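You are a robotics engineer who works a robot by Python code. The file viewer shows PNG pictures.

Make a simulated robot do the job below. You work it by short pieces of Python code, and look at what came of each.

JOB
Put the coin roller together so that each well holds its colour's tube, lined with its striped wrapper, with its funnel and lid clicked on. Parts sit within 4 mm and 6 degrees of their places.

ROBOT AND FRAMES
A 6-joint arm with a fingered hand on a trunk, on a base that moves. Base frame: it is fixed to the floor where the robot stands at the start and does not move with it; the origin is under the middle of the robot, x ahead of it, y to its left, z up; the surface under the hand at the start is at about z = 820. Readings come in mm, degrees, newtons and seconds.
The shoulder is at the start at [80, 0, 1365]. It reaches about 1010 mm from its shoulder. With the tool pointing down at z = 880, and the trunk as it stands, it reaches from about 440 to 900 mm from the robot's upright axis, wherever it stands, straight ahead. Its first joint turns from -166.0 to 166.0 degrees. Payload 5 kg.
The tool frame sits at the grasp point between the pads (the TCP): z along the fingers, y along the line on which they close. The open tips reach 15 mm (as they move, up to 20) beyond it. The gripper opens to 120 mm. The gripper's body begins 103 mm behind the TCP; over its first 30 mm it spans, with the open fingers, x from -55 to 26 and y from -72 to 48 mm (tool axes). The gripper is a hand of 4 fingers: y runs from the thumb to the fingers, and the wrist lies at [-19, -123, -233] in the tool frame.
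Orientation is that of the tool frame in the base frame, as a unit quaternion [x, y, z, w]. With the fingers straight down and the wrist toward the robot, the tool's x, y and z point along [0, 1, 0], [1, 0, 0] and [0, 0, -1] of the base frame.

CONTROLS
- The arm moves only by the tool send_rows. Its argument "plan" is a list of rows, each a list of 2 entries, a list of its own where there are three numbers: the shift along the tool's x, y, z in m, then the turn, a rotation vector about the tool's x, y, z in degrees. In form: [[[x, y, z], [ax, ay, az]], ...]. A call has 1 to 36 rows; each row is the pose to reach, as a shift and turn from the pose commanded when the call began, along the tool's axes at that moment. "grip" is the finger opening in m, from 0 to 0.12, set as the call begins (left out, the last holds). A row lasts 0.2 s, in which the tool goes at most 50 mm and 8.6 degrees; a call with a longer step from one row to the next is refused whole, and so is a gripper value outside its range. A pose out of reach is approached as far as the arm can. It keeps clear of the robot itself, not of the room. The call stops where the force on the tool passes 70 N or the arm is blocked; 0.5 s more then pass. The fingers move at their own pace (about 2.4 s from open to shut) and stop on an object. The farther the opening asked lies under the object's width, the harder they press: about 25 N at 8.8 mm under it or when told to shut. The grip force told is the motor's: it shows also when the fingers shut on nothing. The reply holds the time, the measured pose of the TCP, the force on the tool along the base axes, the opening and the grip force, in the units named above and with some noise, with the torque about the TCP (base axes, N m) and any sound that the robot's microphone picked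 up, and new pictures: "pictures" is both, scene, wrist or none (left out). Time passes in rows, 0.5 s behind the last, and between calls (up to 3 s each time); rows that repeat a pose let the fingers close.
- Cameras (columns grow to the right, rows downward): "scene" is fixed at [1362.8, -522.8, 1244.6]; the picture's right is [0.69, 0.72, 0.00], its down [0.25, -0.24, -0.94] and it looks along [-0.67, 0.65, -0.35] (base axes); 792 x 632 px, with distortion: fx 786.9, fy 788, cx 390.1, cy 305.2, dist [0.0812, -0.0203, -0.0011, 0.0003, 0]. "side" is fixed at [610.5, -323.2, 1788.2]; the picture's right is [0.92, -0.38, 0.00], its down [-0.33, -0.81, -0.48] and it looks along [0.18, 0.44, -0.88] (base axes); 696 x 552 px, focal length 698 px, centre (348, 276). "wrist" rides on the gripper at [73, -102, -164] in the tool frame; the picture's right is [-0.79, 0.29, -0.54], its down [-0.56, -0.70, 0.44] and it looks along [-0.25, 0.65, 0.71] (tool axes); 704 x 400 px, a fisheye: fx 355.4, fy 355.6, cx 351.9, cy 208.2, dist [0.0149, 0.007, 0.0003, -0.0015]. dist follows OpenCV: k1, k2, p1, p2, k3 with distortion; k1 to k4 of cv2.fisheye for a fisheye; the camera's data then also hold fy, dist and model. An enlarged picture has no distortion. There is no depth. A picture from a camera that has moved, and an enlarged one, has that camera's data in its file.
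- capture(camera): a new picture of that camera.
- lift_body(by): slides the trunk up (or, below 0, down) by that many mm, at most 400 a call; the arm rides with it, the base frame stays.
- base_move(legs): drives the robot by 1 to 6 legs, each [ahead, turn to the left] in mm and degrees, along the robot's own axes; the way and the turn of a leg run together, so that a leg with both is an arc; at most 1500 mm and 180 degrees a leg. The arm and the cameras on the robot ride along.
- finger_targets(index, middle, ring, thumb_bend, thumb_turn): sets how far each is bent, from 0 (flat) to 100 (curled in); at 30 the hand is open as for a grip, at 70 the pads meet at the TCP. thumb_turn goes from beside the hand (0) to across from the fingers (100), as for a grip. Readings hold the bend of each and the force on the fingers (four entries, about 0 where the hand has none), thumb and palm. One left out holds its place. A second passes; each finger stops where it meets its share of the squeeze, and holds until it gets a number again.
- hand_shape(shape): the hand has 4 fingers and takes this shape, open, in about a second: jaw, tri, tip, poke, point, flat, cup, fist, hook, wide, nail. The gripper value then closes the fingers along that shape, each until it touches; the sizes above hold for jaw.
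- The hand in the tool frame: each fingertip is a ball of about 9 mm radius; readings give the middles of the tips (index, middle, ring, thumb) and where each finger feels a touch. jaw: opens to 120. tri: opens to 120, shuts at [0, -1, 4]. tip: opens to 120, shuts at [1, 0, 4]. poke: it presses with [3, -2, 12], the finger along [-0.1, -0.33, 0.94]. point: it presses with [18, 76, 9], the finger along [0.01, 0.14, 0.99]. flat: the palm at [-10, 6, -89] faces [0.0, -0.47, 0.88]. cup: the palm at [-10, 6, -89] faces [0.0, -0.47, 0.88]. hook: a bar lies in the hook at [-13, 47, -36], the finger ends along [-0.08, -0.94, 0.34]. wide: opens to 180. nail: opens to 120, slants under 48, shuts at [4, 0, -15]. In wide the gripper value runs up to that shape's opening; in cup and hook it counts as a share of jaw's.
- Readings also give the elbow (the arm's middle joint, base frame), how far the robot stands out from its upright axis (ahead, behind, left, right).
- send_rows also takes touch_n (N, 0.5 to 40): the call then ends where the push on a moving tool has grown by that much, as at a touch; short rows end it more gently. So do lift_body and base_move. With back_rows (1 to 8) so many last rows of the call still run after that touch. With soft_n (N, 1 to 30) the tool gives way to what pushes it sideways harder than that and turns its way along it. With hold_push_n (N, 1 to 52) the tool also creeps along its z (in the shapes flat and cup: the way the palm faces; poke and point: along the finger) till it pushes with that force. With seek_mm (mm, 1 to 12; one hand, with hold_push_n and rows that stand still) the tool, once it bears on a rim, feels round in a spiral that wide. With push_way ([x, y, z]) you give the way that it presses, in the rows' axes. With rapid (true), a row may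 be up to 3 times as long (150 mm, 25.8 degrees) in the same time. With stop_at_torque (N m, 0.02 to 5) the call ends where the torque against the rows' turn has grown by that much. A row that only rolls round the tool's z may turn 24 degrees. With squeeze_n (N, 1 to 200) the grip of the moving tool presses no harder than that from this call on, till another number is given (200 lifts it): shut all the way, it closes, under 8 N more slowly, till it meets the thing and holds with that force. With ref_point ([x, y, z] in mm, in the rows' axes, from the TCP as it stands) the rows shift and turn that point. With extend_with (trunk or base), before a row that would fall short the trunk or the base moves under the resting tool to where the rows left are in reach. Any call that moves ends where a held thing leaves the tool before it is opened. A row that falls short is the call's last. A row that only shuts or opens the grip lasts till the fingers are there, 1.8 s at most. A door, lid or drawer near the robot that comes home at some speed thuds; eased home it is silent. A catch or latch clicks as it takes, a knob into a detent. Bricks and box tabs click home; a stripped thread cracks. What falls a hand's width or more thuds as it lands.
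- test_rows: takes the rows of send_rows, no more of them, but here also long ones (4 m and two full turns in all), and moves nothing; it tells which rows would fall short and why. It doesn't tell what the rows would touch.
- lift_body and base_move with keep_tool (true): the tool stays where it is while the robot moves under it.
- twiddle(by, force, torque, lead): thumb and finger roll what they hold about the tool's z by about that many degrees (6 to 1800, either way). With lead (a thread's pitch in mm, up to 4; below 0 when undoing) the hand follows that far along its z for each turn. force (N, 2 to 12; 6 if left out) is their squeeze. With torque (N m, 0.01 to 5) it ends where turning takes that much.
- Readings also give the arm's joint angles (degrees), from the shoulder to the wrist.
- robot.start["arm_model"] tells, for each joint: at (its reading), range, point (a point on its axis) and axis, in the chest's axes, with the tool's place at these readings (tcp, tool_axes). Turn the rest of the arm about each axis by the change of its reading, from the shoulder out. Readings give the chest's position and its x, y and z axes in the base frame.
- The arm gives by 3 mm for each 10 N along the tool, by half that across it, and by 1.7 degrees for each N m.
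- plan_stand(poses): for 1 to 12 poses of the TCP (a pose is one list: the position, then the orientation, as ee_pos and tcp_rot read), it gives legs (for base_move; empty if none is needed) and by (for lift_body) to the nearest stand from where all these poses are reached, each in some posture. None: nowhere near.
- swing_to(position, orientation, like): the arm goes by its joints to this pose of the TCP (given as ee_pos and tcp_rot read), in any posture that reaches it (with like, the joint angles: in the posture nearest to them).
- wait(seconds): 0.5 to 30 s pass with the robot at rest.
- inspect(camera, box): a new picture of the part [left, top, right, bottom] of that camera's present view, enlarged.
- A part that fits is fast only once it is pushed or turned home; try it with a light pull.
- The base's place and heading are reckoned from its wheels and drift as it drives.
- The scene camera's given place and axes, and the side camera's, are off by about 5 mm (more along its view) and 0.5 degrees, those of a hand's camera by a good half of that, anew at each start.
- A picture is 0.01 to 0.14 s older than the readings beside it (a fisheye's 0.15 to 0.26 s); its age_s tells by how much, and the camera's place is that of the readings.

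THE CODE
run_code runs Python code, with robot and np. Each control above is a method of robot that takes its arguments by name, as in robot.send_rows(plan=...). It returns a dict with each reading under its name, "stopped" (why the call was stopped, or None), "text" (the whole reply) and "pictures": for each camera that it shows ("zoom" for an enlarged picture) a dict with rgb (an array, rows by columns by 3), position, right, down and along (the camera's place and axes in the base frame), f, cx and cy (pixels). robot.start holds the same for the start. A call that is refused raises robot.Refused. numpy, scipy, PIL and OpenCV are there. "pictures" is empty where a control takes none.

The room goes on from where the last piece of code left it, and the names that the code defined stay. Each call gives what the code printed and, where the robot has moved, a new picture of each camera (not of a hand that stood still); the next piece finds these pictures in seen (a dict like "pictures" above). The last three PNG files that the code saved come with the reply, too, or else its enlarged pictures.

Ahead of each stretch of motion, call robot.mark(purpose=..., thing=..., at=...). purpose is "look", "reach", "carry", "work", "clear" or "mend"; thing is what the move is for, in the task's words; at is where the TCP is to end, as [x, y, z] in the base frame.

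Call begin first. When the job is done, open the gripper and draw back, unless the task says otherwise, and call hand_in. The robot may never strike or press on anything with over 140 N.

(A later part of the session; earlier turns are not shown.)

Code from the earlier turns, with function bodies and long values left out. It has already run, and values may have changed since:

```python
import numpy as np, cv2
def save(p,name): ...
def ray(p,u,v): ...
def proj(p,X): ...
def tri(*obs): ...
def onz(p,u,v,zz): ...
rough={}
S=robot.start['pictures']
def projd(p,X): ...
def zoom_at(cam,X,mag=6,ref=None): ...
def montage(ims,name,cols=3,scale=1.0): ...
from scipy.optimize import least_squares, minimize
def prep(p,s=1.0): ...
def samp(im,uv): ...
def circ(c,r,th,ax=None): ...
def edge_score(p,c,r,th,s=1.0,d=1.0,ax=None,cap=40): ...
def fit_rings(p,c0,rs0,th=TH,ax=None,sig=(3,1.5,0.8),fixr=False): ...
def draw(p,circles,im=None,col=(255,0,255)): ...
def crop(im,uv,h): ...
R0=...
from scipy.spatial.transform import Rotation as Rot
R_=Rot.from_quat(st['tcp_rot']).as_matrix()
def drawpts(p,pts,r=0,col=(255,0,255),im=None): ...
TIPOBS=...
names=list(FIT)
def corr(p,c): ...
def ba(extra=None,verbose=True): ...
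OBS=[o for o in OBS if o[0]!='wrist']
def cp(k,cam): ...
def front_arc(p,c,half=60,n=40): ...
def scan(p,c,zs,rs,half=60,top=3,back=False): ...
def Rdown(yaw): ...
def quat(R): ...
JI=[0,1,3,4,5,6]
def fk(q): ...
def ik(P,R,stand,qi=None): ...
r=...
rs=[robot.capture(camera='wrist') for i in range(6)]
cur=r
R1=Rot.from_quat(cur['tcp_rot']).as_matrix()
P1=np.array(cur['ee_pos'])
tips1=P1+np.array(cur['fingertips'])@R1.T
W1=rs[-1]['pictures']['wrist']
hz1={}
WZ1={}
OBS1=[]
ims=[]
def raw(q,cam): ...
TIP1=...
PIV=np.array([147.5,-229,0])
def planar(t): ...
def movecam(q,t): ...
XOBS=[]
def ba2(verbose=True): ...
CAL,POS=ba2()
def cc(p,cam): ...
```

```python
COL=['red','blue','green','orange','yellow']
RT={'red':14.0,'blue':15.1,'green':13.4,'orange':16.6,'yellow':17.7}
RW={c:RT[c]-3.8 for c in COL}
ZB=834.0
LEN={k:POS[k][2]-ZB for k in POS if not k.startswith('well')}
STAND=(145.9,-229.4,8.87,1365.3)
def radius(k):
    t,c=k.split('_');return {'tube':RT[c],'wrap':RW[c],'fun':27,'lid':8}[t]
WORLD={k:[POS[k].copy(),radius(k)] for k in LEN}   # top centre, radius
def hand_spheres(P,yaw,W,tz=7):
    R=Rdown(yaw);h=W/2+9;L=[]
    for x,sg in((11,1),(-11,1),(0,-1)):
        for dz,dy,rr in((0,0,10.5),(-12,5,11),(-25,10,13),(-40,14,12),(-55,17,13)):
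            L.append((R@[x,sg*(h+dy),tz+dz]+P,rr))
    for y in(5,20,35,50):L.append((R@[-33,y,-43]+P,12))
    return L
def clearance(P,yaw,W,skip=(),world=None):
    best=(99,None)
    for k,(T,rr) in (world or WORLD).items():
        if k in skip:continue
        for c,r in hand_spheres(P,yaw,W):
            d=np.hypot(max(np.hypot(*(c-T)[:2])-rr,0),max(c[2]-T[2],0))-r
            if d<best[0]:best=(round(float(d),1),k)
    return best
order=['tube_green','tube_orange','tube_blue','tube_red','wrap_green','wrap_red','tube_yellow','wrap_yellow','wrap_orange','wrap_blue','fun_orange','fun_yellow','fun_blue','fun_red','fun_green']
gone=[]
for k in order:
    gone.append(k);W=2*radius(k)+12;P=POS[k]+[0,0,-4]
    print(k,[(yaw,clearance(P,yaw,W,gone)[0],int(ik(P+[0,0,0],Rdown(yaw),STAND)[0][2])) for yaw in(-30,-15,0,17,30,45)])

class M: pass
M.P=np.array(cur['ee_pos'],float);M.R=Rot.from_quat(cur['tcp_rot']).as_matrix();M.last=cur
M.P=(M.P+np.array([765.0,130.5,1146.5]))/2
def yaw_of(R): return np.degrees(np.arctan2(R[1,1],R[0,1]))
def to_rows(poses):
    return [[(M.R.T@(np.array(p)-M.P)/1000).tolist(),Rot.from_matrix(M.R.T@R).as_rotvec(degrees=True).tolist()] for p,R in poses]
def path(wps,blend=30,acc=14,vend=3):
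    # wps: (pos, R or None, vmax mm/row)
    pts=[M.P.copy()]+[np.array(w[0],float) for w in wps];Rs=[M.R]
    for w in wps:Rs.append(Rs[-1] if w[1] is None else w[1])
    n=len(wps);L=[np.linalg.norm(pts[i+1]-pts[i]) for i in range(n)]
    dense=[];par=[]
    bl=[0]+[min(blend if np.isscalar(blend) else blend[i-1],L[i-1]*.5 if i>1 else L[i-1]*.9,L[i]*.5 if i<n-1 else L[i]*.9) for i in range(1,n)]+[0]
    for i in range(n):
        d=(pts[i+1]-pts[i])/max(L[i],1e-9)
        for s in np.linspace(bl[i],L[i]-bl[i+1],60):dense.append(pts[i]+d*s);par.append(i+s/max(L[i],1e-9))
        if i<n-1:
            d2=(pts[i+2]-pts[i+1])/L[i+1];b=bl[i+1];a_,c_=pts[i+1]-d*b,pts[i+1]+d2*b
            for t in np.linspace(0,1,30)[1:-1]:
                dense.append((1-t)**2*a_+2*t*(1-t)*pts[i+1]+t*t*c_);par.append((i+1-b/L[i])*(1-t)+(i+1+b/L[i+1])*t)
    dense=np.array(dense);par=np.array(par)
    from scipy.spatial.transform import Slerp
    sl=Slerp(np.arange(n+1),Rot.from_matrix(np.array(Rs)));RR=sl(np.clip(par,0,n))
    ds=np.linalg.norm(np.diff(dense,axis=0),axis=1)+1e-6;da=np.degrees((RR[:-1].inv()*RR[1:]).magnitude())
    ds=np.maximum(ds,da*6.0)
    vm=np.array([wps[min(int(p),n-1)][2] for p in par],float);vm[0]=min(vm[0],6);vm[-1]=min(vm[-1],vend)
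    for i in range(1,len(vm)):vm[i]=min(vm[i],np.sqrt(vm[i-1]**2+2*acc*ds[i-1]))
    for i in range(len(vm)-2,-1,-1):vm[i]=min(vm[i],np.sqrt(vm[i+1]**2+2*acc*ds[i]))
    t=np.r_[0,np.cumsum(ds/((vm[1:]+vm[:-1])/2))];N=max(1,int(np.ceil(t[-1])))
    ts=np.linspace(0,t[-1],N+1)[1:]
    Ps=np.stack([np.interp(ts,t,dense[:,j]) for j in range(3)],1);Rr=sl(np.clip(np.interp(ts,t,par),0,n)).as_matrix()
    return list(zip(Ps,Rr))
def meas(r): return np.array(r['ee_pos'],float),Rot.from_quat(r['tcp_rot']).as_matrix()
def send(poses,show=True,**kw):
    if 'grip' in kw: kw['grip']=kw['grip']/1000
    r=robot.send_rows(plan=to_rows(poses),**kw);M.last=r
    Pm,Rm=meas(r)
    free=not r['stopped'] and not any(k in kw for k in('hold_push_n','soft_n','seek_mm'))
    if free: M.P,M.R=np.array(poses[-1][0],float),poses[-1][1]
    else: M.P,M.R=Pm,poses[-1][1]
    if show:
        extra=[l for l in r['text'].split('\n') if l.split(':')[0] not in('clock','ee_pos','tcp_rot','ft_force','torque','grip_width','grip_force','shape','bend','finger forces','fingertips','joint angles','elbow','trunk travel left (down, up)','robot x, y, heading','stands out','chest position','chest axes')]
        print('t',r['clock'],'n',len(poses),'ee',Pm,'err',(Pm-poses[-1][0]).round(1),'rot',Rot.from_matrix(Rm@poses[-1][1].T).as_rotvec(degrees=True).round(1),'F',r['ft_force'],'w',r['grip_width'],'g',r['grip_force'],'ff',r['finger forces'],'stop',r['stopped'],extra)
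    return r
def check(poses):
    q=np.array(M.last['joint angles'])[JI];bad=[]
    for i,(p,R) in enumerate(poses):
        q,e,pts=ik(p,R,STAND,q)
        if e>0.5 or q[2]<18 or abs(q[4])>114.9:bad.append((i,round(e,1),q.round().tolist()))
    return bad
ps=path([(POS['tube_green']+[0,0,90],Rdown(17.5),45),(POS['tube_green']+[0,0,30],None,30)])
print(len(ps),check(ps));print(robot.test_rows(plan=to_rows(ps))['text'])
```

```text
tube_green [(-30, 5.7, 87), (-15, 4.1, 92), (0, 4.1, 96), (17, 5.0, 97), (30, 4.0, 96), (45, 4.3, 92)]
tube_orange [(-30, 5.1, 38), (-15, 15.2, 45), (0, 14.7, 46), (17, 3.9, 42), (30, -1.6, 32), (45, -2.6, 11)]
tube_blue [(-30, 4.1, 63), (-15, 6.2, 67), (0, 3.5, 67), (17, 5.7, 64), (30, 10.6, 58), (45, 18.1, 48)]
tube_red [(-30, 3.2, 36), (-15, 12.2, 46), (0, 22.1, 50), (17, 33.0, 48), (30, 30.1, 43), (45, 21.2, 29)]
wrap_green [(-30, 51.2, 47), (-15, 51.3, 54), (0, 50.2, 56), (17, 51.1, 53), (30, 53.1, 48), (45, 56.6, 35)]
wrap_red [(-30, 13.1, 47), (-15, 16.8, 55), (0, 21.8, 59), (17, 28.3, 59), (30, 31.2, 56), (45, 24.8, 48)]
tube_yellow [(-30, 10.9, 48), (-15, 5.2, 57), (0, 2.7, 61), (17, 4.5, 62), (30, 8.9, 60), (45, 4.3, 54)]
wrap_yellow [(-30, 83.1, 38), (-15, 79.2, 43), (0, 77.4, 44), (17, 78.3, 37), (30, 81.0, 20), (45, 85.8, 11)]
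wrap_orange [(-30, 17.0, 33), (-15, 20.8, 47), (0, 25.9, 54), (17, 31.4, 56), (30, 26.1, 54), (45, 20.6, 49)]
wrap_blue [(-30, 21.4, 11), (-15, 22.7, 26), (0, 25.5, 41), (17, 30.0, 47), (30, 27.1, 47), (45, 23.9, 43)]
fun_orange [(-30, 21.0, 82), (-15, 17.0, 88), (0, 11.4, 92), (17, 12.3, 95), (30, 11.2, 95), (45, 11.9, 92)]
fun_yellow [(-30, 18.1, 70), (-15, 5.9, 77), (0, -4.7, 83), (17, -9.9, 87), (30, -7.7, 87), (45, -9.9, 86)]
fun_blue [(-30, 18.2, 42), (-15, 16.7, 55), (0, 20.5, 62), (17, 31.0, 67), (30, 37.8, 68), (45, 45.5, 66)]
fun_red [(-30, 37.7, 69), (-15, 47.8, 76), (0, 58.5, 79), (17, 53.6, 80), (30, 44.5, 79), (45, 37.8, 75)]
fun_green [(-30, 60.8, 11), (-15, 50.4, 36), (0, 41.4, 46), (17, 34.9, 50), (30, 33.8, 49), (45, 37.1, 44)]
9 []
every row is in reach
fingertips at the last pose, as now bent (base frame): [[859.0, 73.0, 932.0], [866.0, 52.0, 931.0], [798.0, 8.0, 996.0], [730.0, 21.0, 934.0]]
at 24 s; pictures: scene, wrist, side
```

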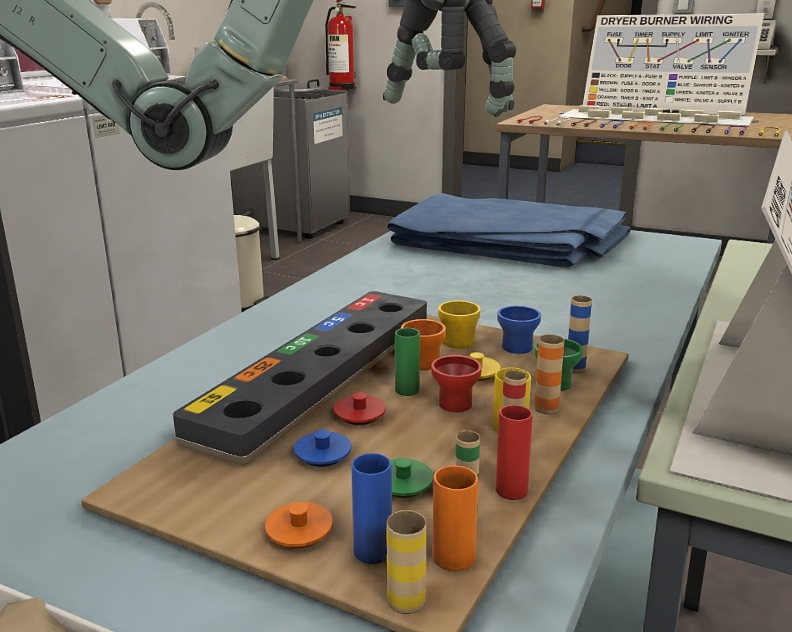

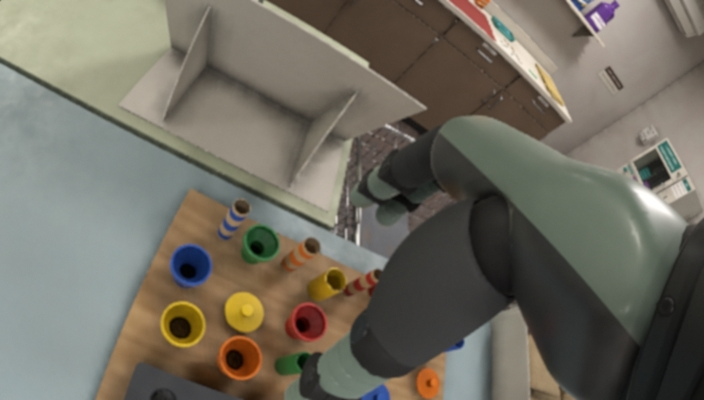

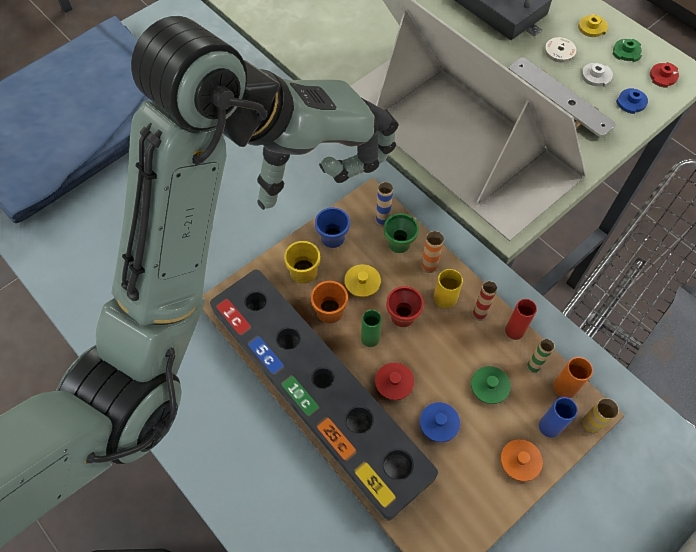

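```python
k='tube_green'
robot.mark(purpose='reach',thing='green tube',at=(POS[k]+[0,0,-5]).round().tolist())
ps=path([(POS[k]+[0,0,90],Rdown(17.5),40),(POS[k]+[0,0,26],None,25)])
r=send(ps,grip=39)
print(r['fingertips'],r['bend'],r['chest position'],r['joint angles'])
def look(X,mag=5,cams=('scene','side','wrist')):
    out={}
    for cam in cams:
        ref=S if cam!='wrist' else {'wrist':robot.capture(camera='wrist')['pictures']['wrist']}
        out[cam]=cc(zoom_at(cam,np.array(X,float)+(0 if cam=='wrist' else np.array([0,0,5 if cam=='scene' else 0])),mag if cam!='wrist' else max(2,mag-2.5),ref=ref),cam)
    return out
def tips_now():
    Pm,Rm=meas(M.last);return Pm+np.array(M.last['fingertips'])@Rm.T
L=look(POS[k]+[0,0,15])
montage([draw(L[c],[(POS[k],13.4)],drawpts(L[c],tips_now(),9)) for c in L],'m1.png',2)
```

```text
t 26.4 n 10 ee [798.   40.9 931.4] err [ 0.3 -1.1 -0.6] rot [-0.1  0.1 -0.3] F [0.1, -0.1, 0.2] w 39.1 g 0.0 ff [0.1, 0.0, 0.2, 0.1, 0.0, 0.0] stop None ["joints allow a turn about the tool's z of: [80.0, -130.0]"]
[[11.0, 29.1, 4.5], [-11.5, 28.8, 5.5], [-33.2, -8.1, -65.8], [-0.3, -29.1, 3.5]] [57.0, 57.0, 95.0, 57.0, 100.0] [145.9, -229.5, 1365.3] [-15.0, 23.8, 0.0, 100.2, -4.0, -87.4, 5.4]
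at 26 s; pictures: scene, wrist, side, m1.png
```

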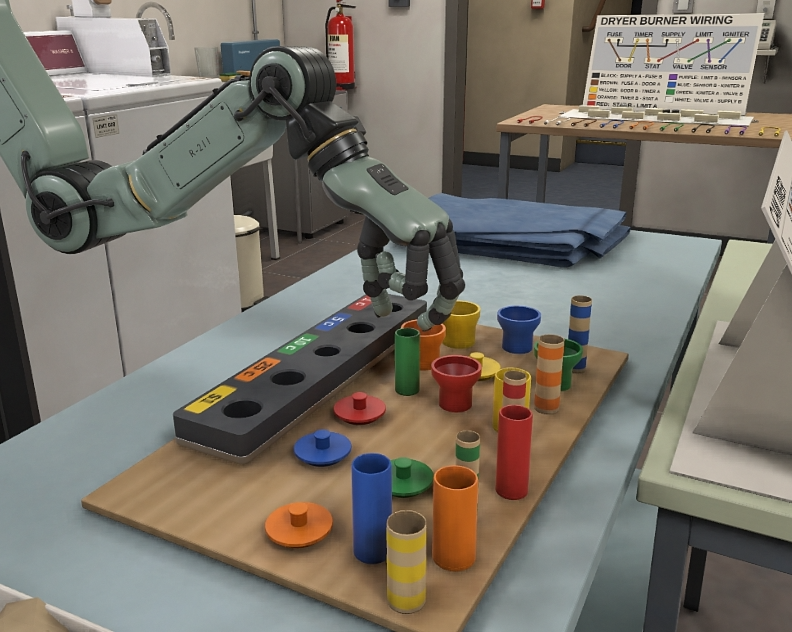

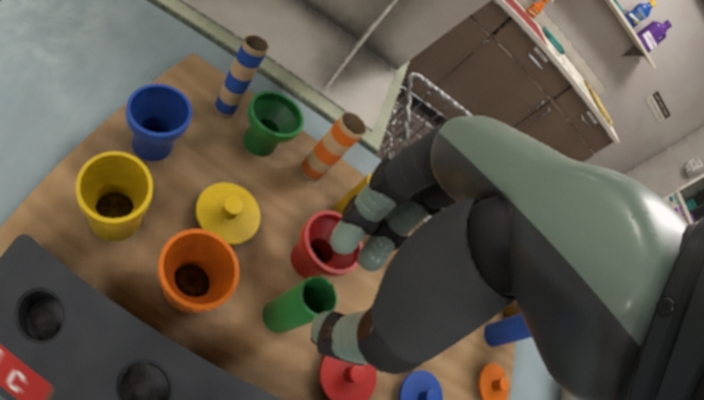

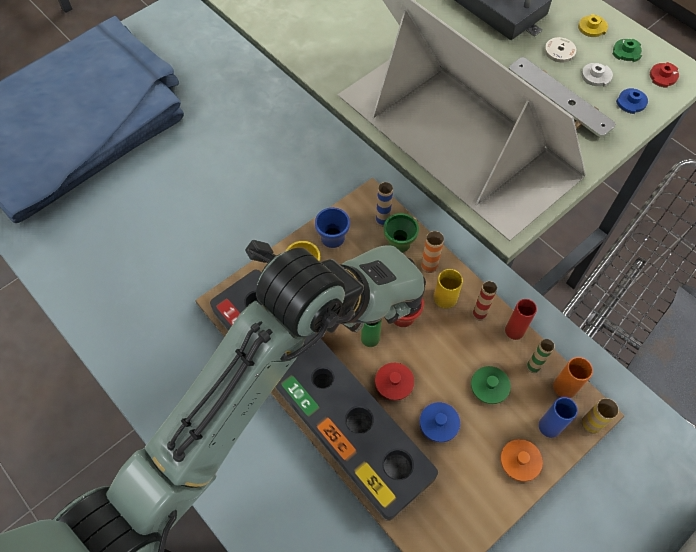

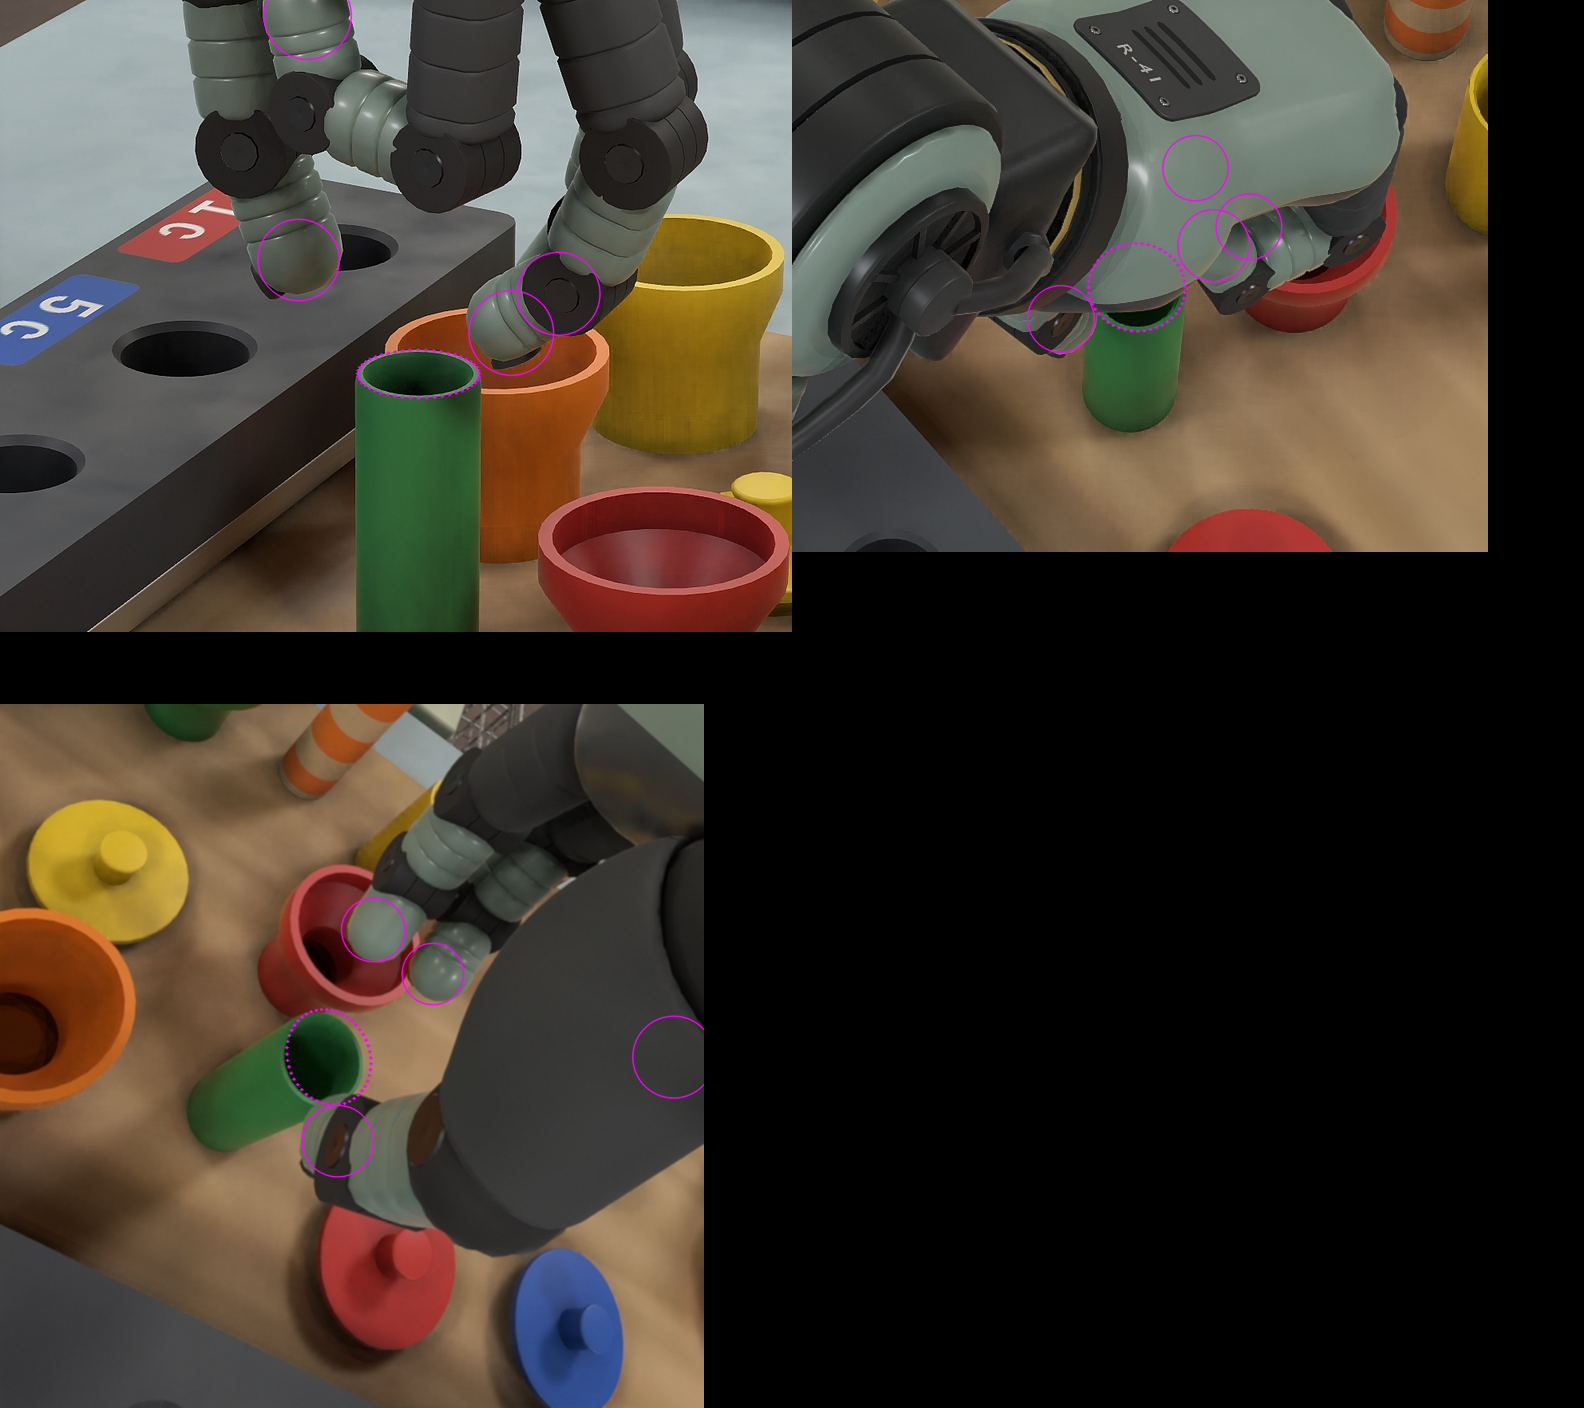

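```python
def cam_in_tool(p,P,R):
    return R.T@(p['position']-P), R.T@np.stack([p['right'],p['down'],p['along']],1)
w0=S['wrist'];wn=robot.capture(camera='wrist')['pictures']['wrist']
Pm,Rm=meas(r)
for p,P,R in((w0,np.array(robot.start['ee_pos']),R_),(W1,P1,R1),(wn,Pm,Rm),(wn,M.P,M.R)):
    a_,b_=cam_in_tool(p,P,R);print(a_.round(2),b_[:,2].round(4),b_[:,0].round(4))
def on_tool_plane(p,u,v,x):
    o,d=ray(p,u,v);o=Rm.T@(o-Pm);d=Rm.T@d;return (o+d*(x-o[0])/d[0]).round(1)
for nme,u,v,x in(('mid DIP',563,296,-21),('mid PIP',626,161,-22),('th DIP',238,153,-10),('ring PIP',426,171,-44),('ring DIP',301,112,-43),('mid nail',513,362,-11.5),('th nail',270,297,0)):
    print(nme,on_tool_plane(L['scene'],u,v,x))
ims=[]
for k in ['fun_orange','fun_yellow','fun_blue','fun_green','wrap_blue','wrap_orange','lid_yellow','lid_orange','tube_green','well_red']:
    p=zoom_at('wrist',POS[k],4,ref={'wrist':wn});q=cc(p,'wrist')
    c1,_,s=fit_rings(q,POS[k],R0[k],sig=(3,1.5),fixr=True);c1,r1,s=fit_rings(q,c1,R0[k],sig=(1.2,))
    print(k,(c1-POS[k]).round(1),r1.round(2));u,v=proj(q,c1)
    if k!='well_red':OBS1.append(('wrist',p,k,u,v,1.0e-3))
    ims.append(crop(draw(q,[(c1,rr) for rr in r1]),(u,v),160))
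montage(ims,'m2.png',5)
```

```text
[  74.59 -102.39 -164.4 ] [-0.2527  0.6516  0.7153] [-0.7905  0.2872 -0.5409]
[  72.97 -102.98 -163.56] [-0.2535  0.6529  0.7138] [-0.7892  0.2869 -0.543 ]
[  73.53 -102.19 -166.42] [-0.2517  0.6518  0.7154] [-0.7887  0.2902 -0.542 ]
[  73.08 -101.63 -165.94] [-0.2554  0.6495  0.7161] [-0.7893  0.2876 -0.5425]
mid DIP [-21.   45.3  -9.4]
mid PIP [-22.   59.3 -41.9]
th DIP [-10.  -38.5 -23.1]
ring PIP [-44.   25.1 -41. ]
ring DIP [-43.   -4.2 -48.4]
mid nail [-11.5  29.4  12.2]
th nail [  0.  -36.5  14. ]
fun_orange [-1.4 -0.1  0. ] [23.42 26.44]
fun_yellow [-1.3 -1.3  0. ] [23.37 26.46]
fun_blue [-2.2 -1.7  0. ] [23.37 26.45]
fun_green [-3.3 -0.8  0. ] [23.46 26.51]
wrap_blue [-4.  -1.8  0. ] [10.47]
wrap_orange [-4.1  0.   0. ] [12.06]
lid_yellow [-2.  -0.3  0. ] [7.84]
lid_orange [-2.6  4.   0. ] [7.87]
tube_green [-1.7  1.7  0. ] [12.32 12.32]
well_red [ 0.2 -0.9  0. ] [16.7]
at 26 s; pictures: m2.png
```

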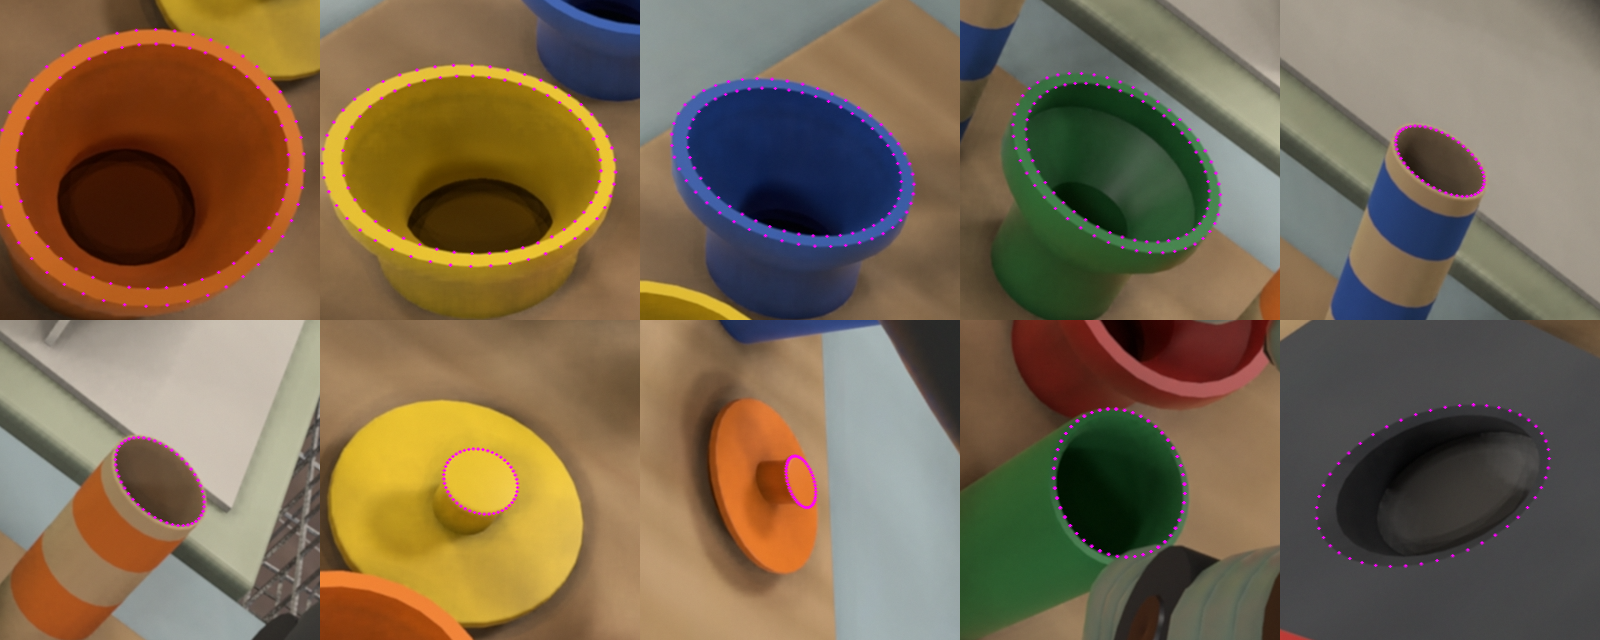

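```python
OBS1=[o for o in OBS1 if not(o[2]=='tube_green')]
OBS1=[o[:5]+(0.6e-3,) for o in OBS1]
tn=(tips_now()+(M.P+np.array(r['fingertips'])@M.R.T))/2
TIP1+= [('scene',raw(L['scene'],'scene'),tn[3],296,252,1.2e-3),('scene',raw(L['scene'],'scene'),tn[1],510,324,1.2e-3)]
wraw=dict(L['wrist']);wraw.update({a:wn[a] for a in('position','right','down','along')})
TIP1+=[('wrist',wraw,tn[0],378,226,5e-3),('wrist',wraw,tn[1],437,268,5e-3)]
def ba2(verbose=True):
    views=sorted({tuple(o[1]['position']) for o in OBS+OBS1+TIP1 if o[0]=='wrist'});nv=len(views);n0=21+3*nv
    def unpack(x):
        C={'scene':x[:6],'side':x[6:12],'wrist':x[12:18],'T':x[18:21],'V':x[21:n0].reshape(-1,3)}
        return C,{k:x[n0+3*i:n0+3+3*i] for i,k in enumerate(names)}
    def res(x):
        C,P=unpack(x);r=[];Rz,o=planar(C['T'])
        for cam,s in(('scene',1),('side',1),('wrist',.55)):
            r+=list(C[cam][:3]/(np.array([4,4,7])*s));r+=list(C[cam][3:]/(0.4*s))
        r+=list(C['T']/[6,6,.7]);r+=list(C['V'].ravel()/0.8)
        for new,lst in((0,OBS+TIPOBS),(1,OBS1+TIP1)):
            for cam,p,k,u,v,s in lst:
                X=P[k] if isinstance(k,str) else (k if new else Rz@k+o)
                q=corr(p,C[cam])
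                if cam=='wrist':q['position']=q['position']+C['V'][views.index(tuple(p['position']))]
                if not(new and cam=='wrist'):q=movecam(q,C['T'])
                r+=list((proj(q,X)-[u,v])/p['f']/s)
        for g,s in(('fun',.05),('lid',.1),('wel',.05)):
            zz=np.array([P[k][2] for k in names if k.startswith(g)]);r+=list((zz-zz.mean())/s)
        for k,X,s in XOBS: r+=list((P[k]-X)/s)
        return np.array(r)
    x0=np.r_[np.zeros(n0),np.concatenate([rough[k] for k in names])]
    s=least_squares(res,x0);C,P=unpack(s.x);cov=np.linalg.inv(s.jac.T@s.jac)
    if verbose:
        print('cost',2*s.cost,len(s.fun)-len(s.x))
        for c in C:print(c,C[c].round(2).tolist())
        for i,k in enumerate(names):print(k,P[k].round(1).tolist(),np.sqrt(np.diag(cov)[n0+3*i:n0+3+3*i]).round(1))
        n=n0+2*len(OBS+TIPOBS);print('new',s.fun[n:n+2*len(OBS1+TIP1)].round(1))
    return C,P
CAL,POS=ba2()
print(np.linalg.norm(POS['well_red']-POS['well_yellow'])/4)
```

```text
cost 34.13685237051535 114
scene [-0.64, -0.81, -7.64, -0.6, -0.05, 0.34]
side [1.75, 2.89, -0.66, 0.03, 0.15, 0.27]
wrist [-0.27, -2.59, -0.35, -0.07, 0.07, -0.11]
T [-4.53, -0.24, 0.04]
V [[-0.0, -0.55, -0.32], [-0.0, 0.78, -0.43], [0.1, 0.04, 0.9]]
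tube_green [796.8, 43.4, 903.7] [0.6 0.6 0.6]
tube_yellow [929.9, 61.1, 891.7] [0.7 0.6 0.6]
tube_red [1000.9, -28.2, 911.6] [0.8 0.8 0.6]
tube_blue [974.5, -175.0, 913.7] [0.9 0.9 0.6]
tube_orange [1024.6, -133.4, 905.6] [0.9 0.9 0.6]
wrap_blue [899.1, 227.1, 921.8] [0.7 0.7 0.6]
wrap_orange [932.2, 121.9, 913.7] [0.7 0.6 0.6]
wrap_red [965.3, 16.6, 919.7] [0.7 0.7 0.6]
wrap_green [998.3, -88.6, 911.6] [0.9 0.8 0.6]
wrap_yellow [1031.3, -193.8, 899.6] [1.  1.  0.6]
fun_yellow [746.6, 188.5, 878.7] [0.6 0.6 0.6]
fun_blue [811.6, 228.0, 878.7] [0.7 0.7 0.6]
fun_orange [758.7, 108.8, 878.7] [0.6 0.6 0.6]
fun_red [856.8, 58.1, 878.7] [0.6 0.6 0.6]
fun_green [905.5, 176.8, 878.7] [0.7 0.7 0.6]
lid_yellow [822.9, 134.0, 854.9] [0.6 0.6 0.7]
lid_red [801.1, -33.3, 854.9] [0.7 0.7 0.7]
lid_blue [834.2, -111.7, 854.9] [0.8 0.8 0.7]
lid_green [924.9, -91.0, 854.9] [0.8 0.8 0.7]
lid_orange [912.7, -201.4, 854.9] [0.9 0.9 0.7]
well_red [658.4, 151.2, 865.7] [0.6 0.7 0.6]
well_blue [681.9, 76.5, 865.7] [0.6 0.6 0.6]
well_green [705.3, 1.9, 865.7] [0.6 0.6 0.6]
well_orange [728.8, -72.8, 865.7] [0.6 0.7 0.6]
well_yellow [752.3, -147.4, 865.7] [0.7 0.8 0.6]
new [-0.4  0.4 -0.1  0.3 -0.3 -0.  -0.2  0.6  0.   0.3  0.2  0.2 -0.  -0.4
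 -0.2 -0.7  0.2 -0.2  0.6 -1.2  0.1 -0.5 -0.1 -0.5 -0.1 -0.3 -0.1 -0.
  0.4  0.4  0.2  0.6 -0.3 -0.   0.2  0.7  0.1 -1.3  0.3 -0.4  1.3 -0.7
  0.4 -0.   0.  -0.  -1.1  0.4 -1.1  0.8]
78.24731887334427
at 26 s; pictures: none, as the robot has not moved
```

```python
ZB=831.7
LEN={k:POS[k][2]-ZB for k in POS if not k.startswith('well')}
WORLD={k:[POS[k].copy(),radius(k)] for k in LEN}
def hand_spheres(P,yaw,W,tz=5):
    R=Rdown(yaw);h=W/2+9;L=[]
    for x in(11,-11):
        for y,zz,rr in((h,5,9.5),(h+9,-2,10.5),(h+17,-9,12),(h+24,-25,11),(h*.55+44,-42,13),(h*.3+40,-70,13)):
            L.append((R@[x,y,zz]+P,rr))
    for y,zz,rr in((h,3.5,10.5),(h+5,-10,11),(h+10,-23,13),(h*.6+25,-45,13)):L.append((R@[0,-y,zz]+P,rr))
    for y,zz in((-4,-48),(10,-45),(25,-41)):L.append((R@[-34,y,zz]+P,13))
    return L
def cyoff(r):
    W=r-9+np.sqrt((r+9)**2-11.2**2);return r-W/2-0.1
def grasp_pose(k,yaw,dz):
    R=Rdown(yaw);rr=7 if k.startswith('lid') else radius(k)
    return POS[k]+[0,0,dz]-R@[-0.25,cyoff(rr),0],R
def still(n=1): return [(M.P.copy(),M.R.copy())]*n
k='tube_green'
G,R=grasp_pose(k,17.5,-5);print(G,clearance(G,17.5,39,[k]))
r=send(path([(G,R,14)]))
r=send(still(2),grip=0,squeeze_n=14)
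print(r['fingertips'],r['text'])
L=look(POS[k]+[0,0,-25])
montage([draw(L[c],[(POS[k],13.4),(POS[k]-[0,0,LEN[k]],13.4)],drawpts(L[c],tips_now(),9)) for c in L],'m1.png',2)
```

```text
[795.43038371  43.22125313 898.74650235] (7.7, 'fun_red')
t 27.4 n 3 ee [793.7  42.4 900.6] err [-1.7 -0.8  1.9] rot [-0.1  0.1 -0.3] F [0.2, 0.4, 0.3] w 39.1 g 0.1 ff [0.0, 0.0, 0.0, 0.0, 0.0, 0.1] stop None ["joints allow a turn about the tool's z of: [90.0, -130.0]"]
t 28.9 n 2 ee [793.7  42.3 900.5] err [-1.7 -0.9  1.8] rot [-0.1  0.1 -0.3] F [0.5, -0.4, 0.4] w 21.4 g 9.0 ff [2.5, 5.2, 0.0, 0.1, 7.2, 0.0] stop None ['mean force: [-0.15, 0.03, 0.29]', 'touch: [[6.6, 14.4, 4.7], [-7.9, 13.2, 5.2], -, [2.3, -12.2, 3.0]]', "joints allow a turn about the tool's z of: [90.0, -130.0]"]
[[10.7, 19.1, 5.2], [-11.0, 19.2, 5.2], [-32.2, -8.0, -68.1], [0.9, -19.6, 2.5]] clock: 28.9
ee_pos: [793.7, 42.3, 900.5]
tcp_rot: [0.593, 0.805, -0.001, 0.0]
ft_force: [0.5, -0.4, 0.4]
mean force: [-0.15, 0.03, 0.29]
torque: [-0.04, -0.03, 0.01]
grip_width: 21.4
grip_force: 9.0
shape: tri
bend: [63.0, 63.0, 97.0, 63.0, 100.0]
finger forces: [2.5, 5.2, 0.0, 0.1, 7.2, 0.0]
fingertips: [[10.7, 19.1, 5.2], [-11.0, 19.2, 5.2], [-32.2, -8.0, -68.1], [0.9, -19.6, 2.5]]
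touch: [[6.6, 14.4, 4.7], [-7.9, 13.2, 5.2], -, [2.3, -12.2, 3.0]]
joint angles: [-15.2, 21.6, 0.0, 97.7, -4.2, -82.7, 5.9]
elbow: [394.6, -140.6, 1001.1]
joints allow a turn about the tool's z of: [90.0, -130.0]
trunk travel left (down, up): [-644.0, 196.0]
robot x, y, heading: [147.5, -229.0, 8.9]
stands out: [751.0, 296.0, 338.0, 338.0]
chest position: [146.0, -229.4, 1365.3]
chest axes: [[0.988, 0.1543, -0.0001], [-0.1543, 0.988, 0.0], [0.0001, 0.0, 1.0]]
at 29 s; pictures: scene, wrist, side, m1.png
```

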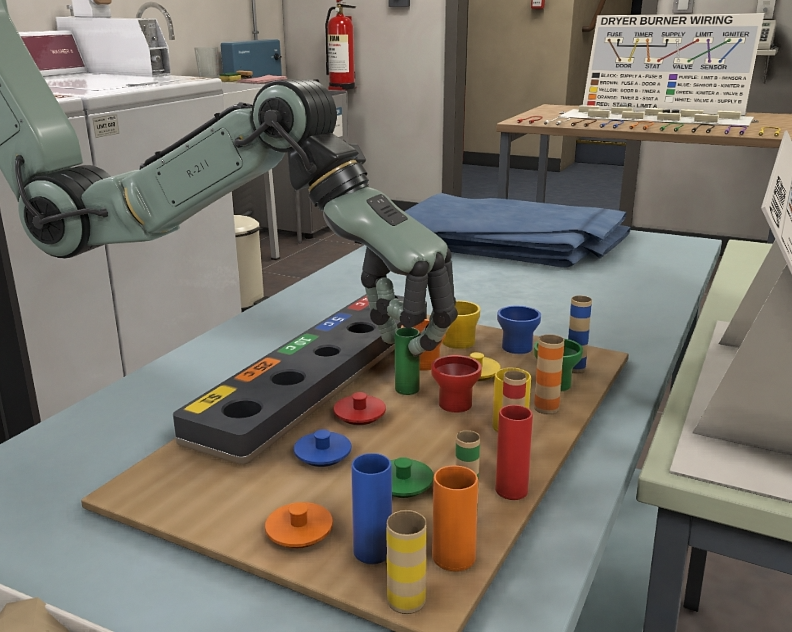

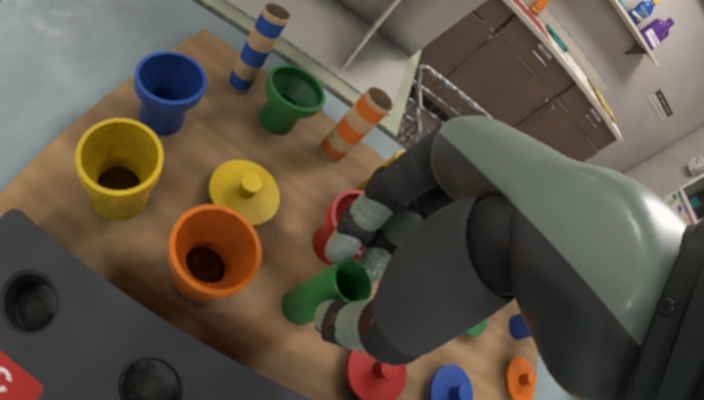

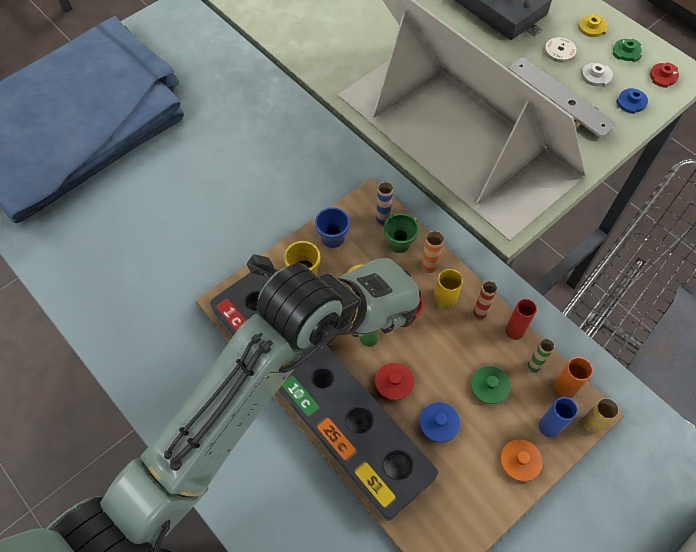

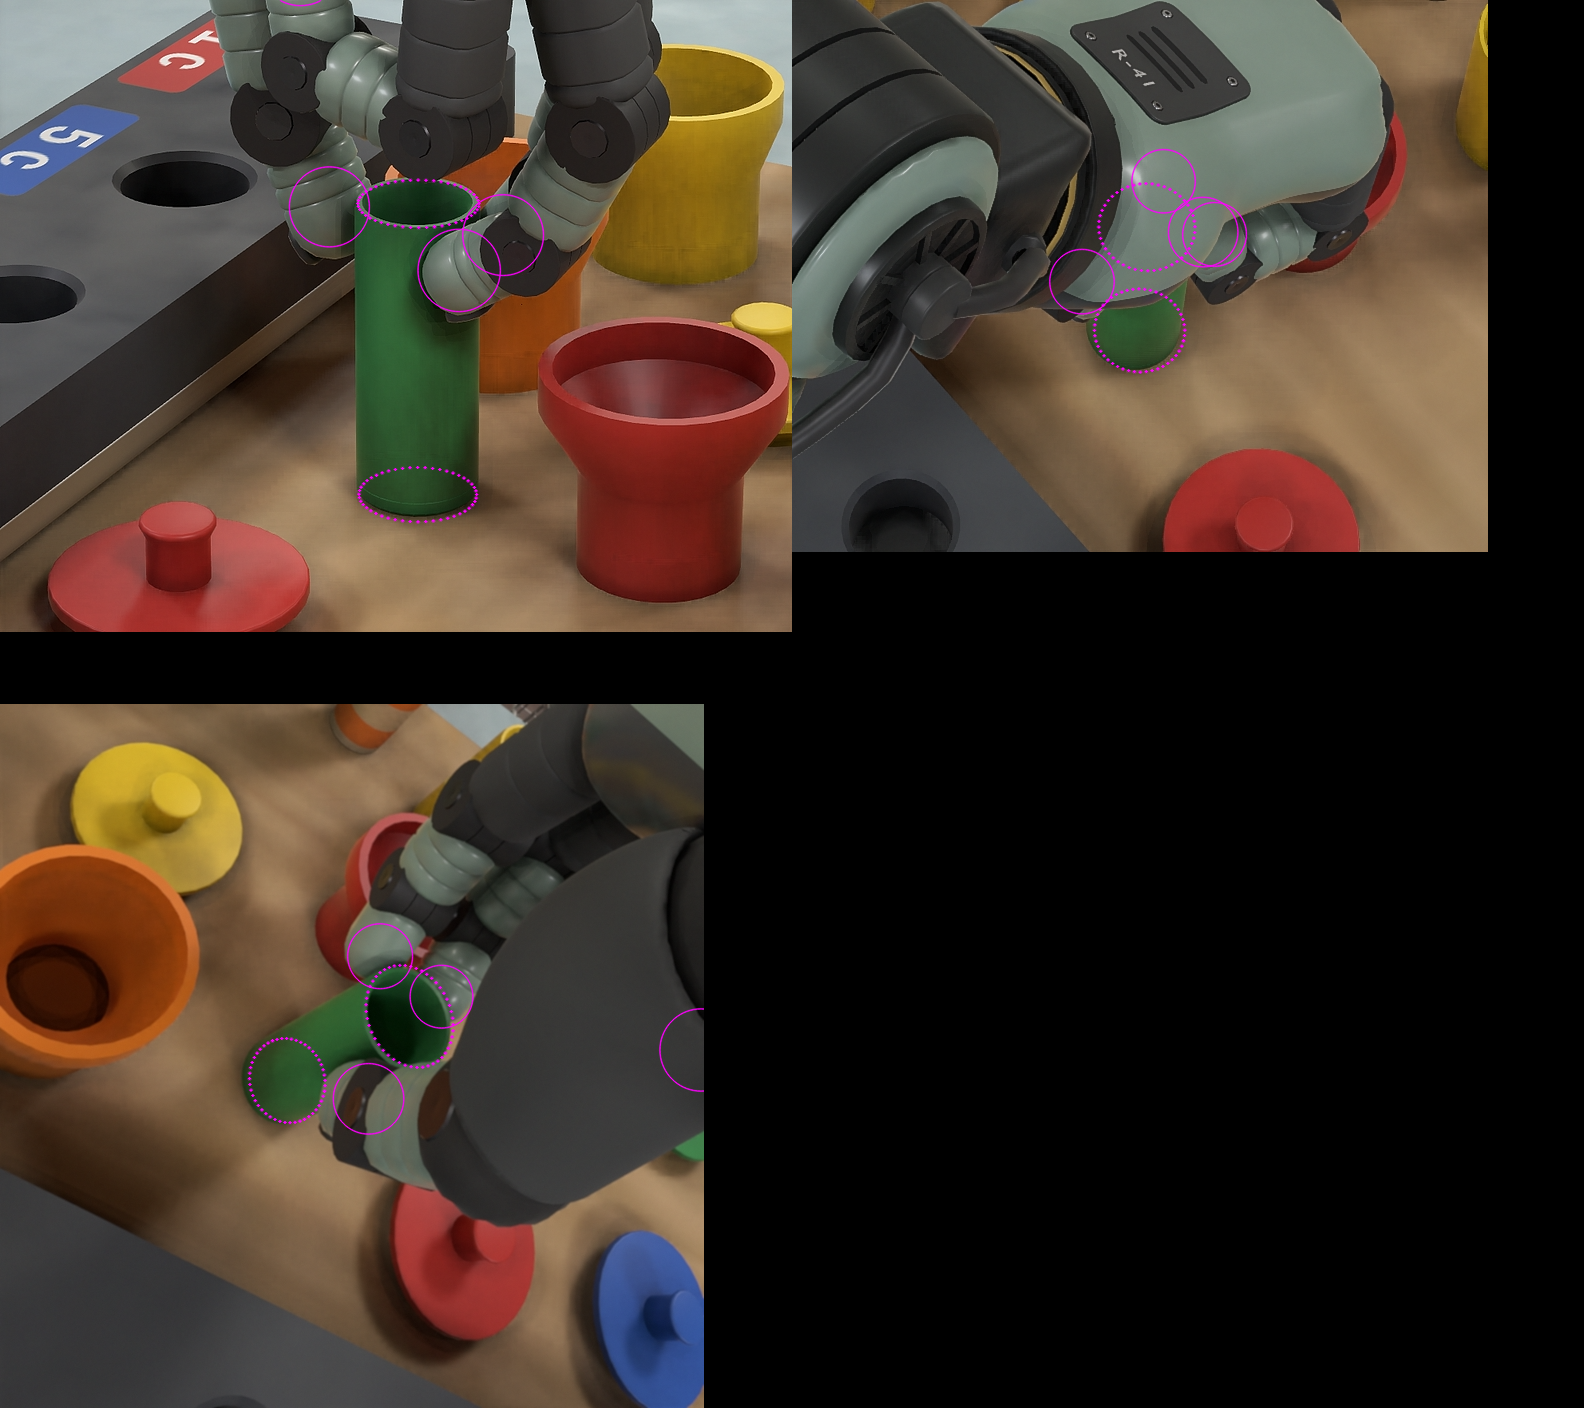

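```python
k='tube_green';wl=POS['well_green']
Pm,Rm=meas(r);OFF=POS[k]-Pm;print('top rel. to measured TCP',OFF)
tgt=wl+[0,0,7+LEN[k]]-OFF
robot.mark(purpose='carry',thing='green tube',at=(tgt-[0,0,33]).round().tolist())
ps=path([(M.P+[0,0,56],None,25),(np.r_[tgt[:2],M.P[2]+56],None,35),(tgt,None,10)],blend=[20,12])
r=send(ps);print(r['fingertips'])
L=look(wl+[0,0,30],4.5)
Pm,Rm=meas(r);T=Pm+OFF
montage([draw(L[c],[(T,13.4),(T-[0,0,LEN[k]],13.4),(wl,16.4)]) for c in L],'m1.png',2)
print(L['wrist']['position'],cam_in_tool(robot.capture(camera='wrist')['pictures']['wrist'],Pm,Rm)[0])
```

```text
top rel. to measured TCP [3.14125551 1.10396702 3.24650235]
t 31.1 n 8 ee [ 7.002e+02 -8.000e-01  9.393e+02] err [-2.  -1.6 -2.2] rot [-0.1  0.1 -0.3] F [-0.6, 0.3, -0.8] w 20.8 g 14.2 ff [5.1, 8.7, 0.1, 0.1, 12.6, 0.0] stop None ['touch: [[6.9, 13.8, 4.0], [-7.7, 11.9, 4.5], -, [2.1, -13.2, 2.8]]', "joints allow a turn about the tool's z of: [60.0, -80.0]"]
[[11.3, 17.6, 4.3], [-11.2, 17.9, 5.4], [-33.7, -4.7, -77.9], [0.9, -19.6, 2.5]]
[ 583.32342379   41.42600762 1108.04038104] [  73.02296106 -100.88501913 -167.42449066]
at 31 s; pictures: scene, wrist, side, m1.png
```

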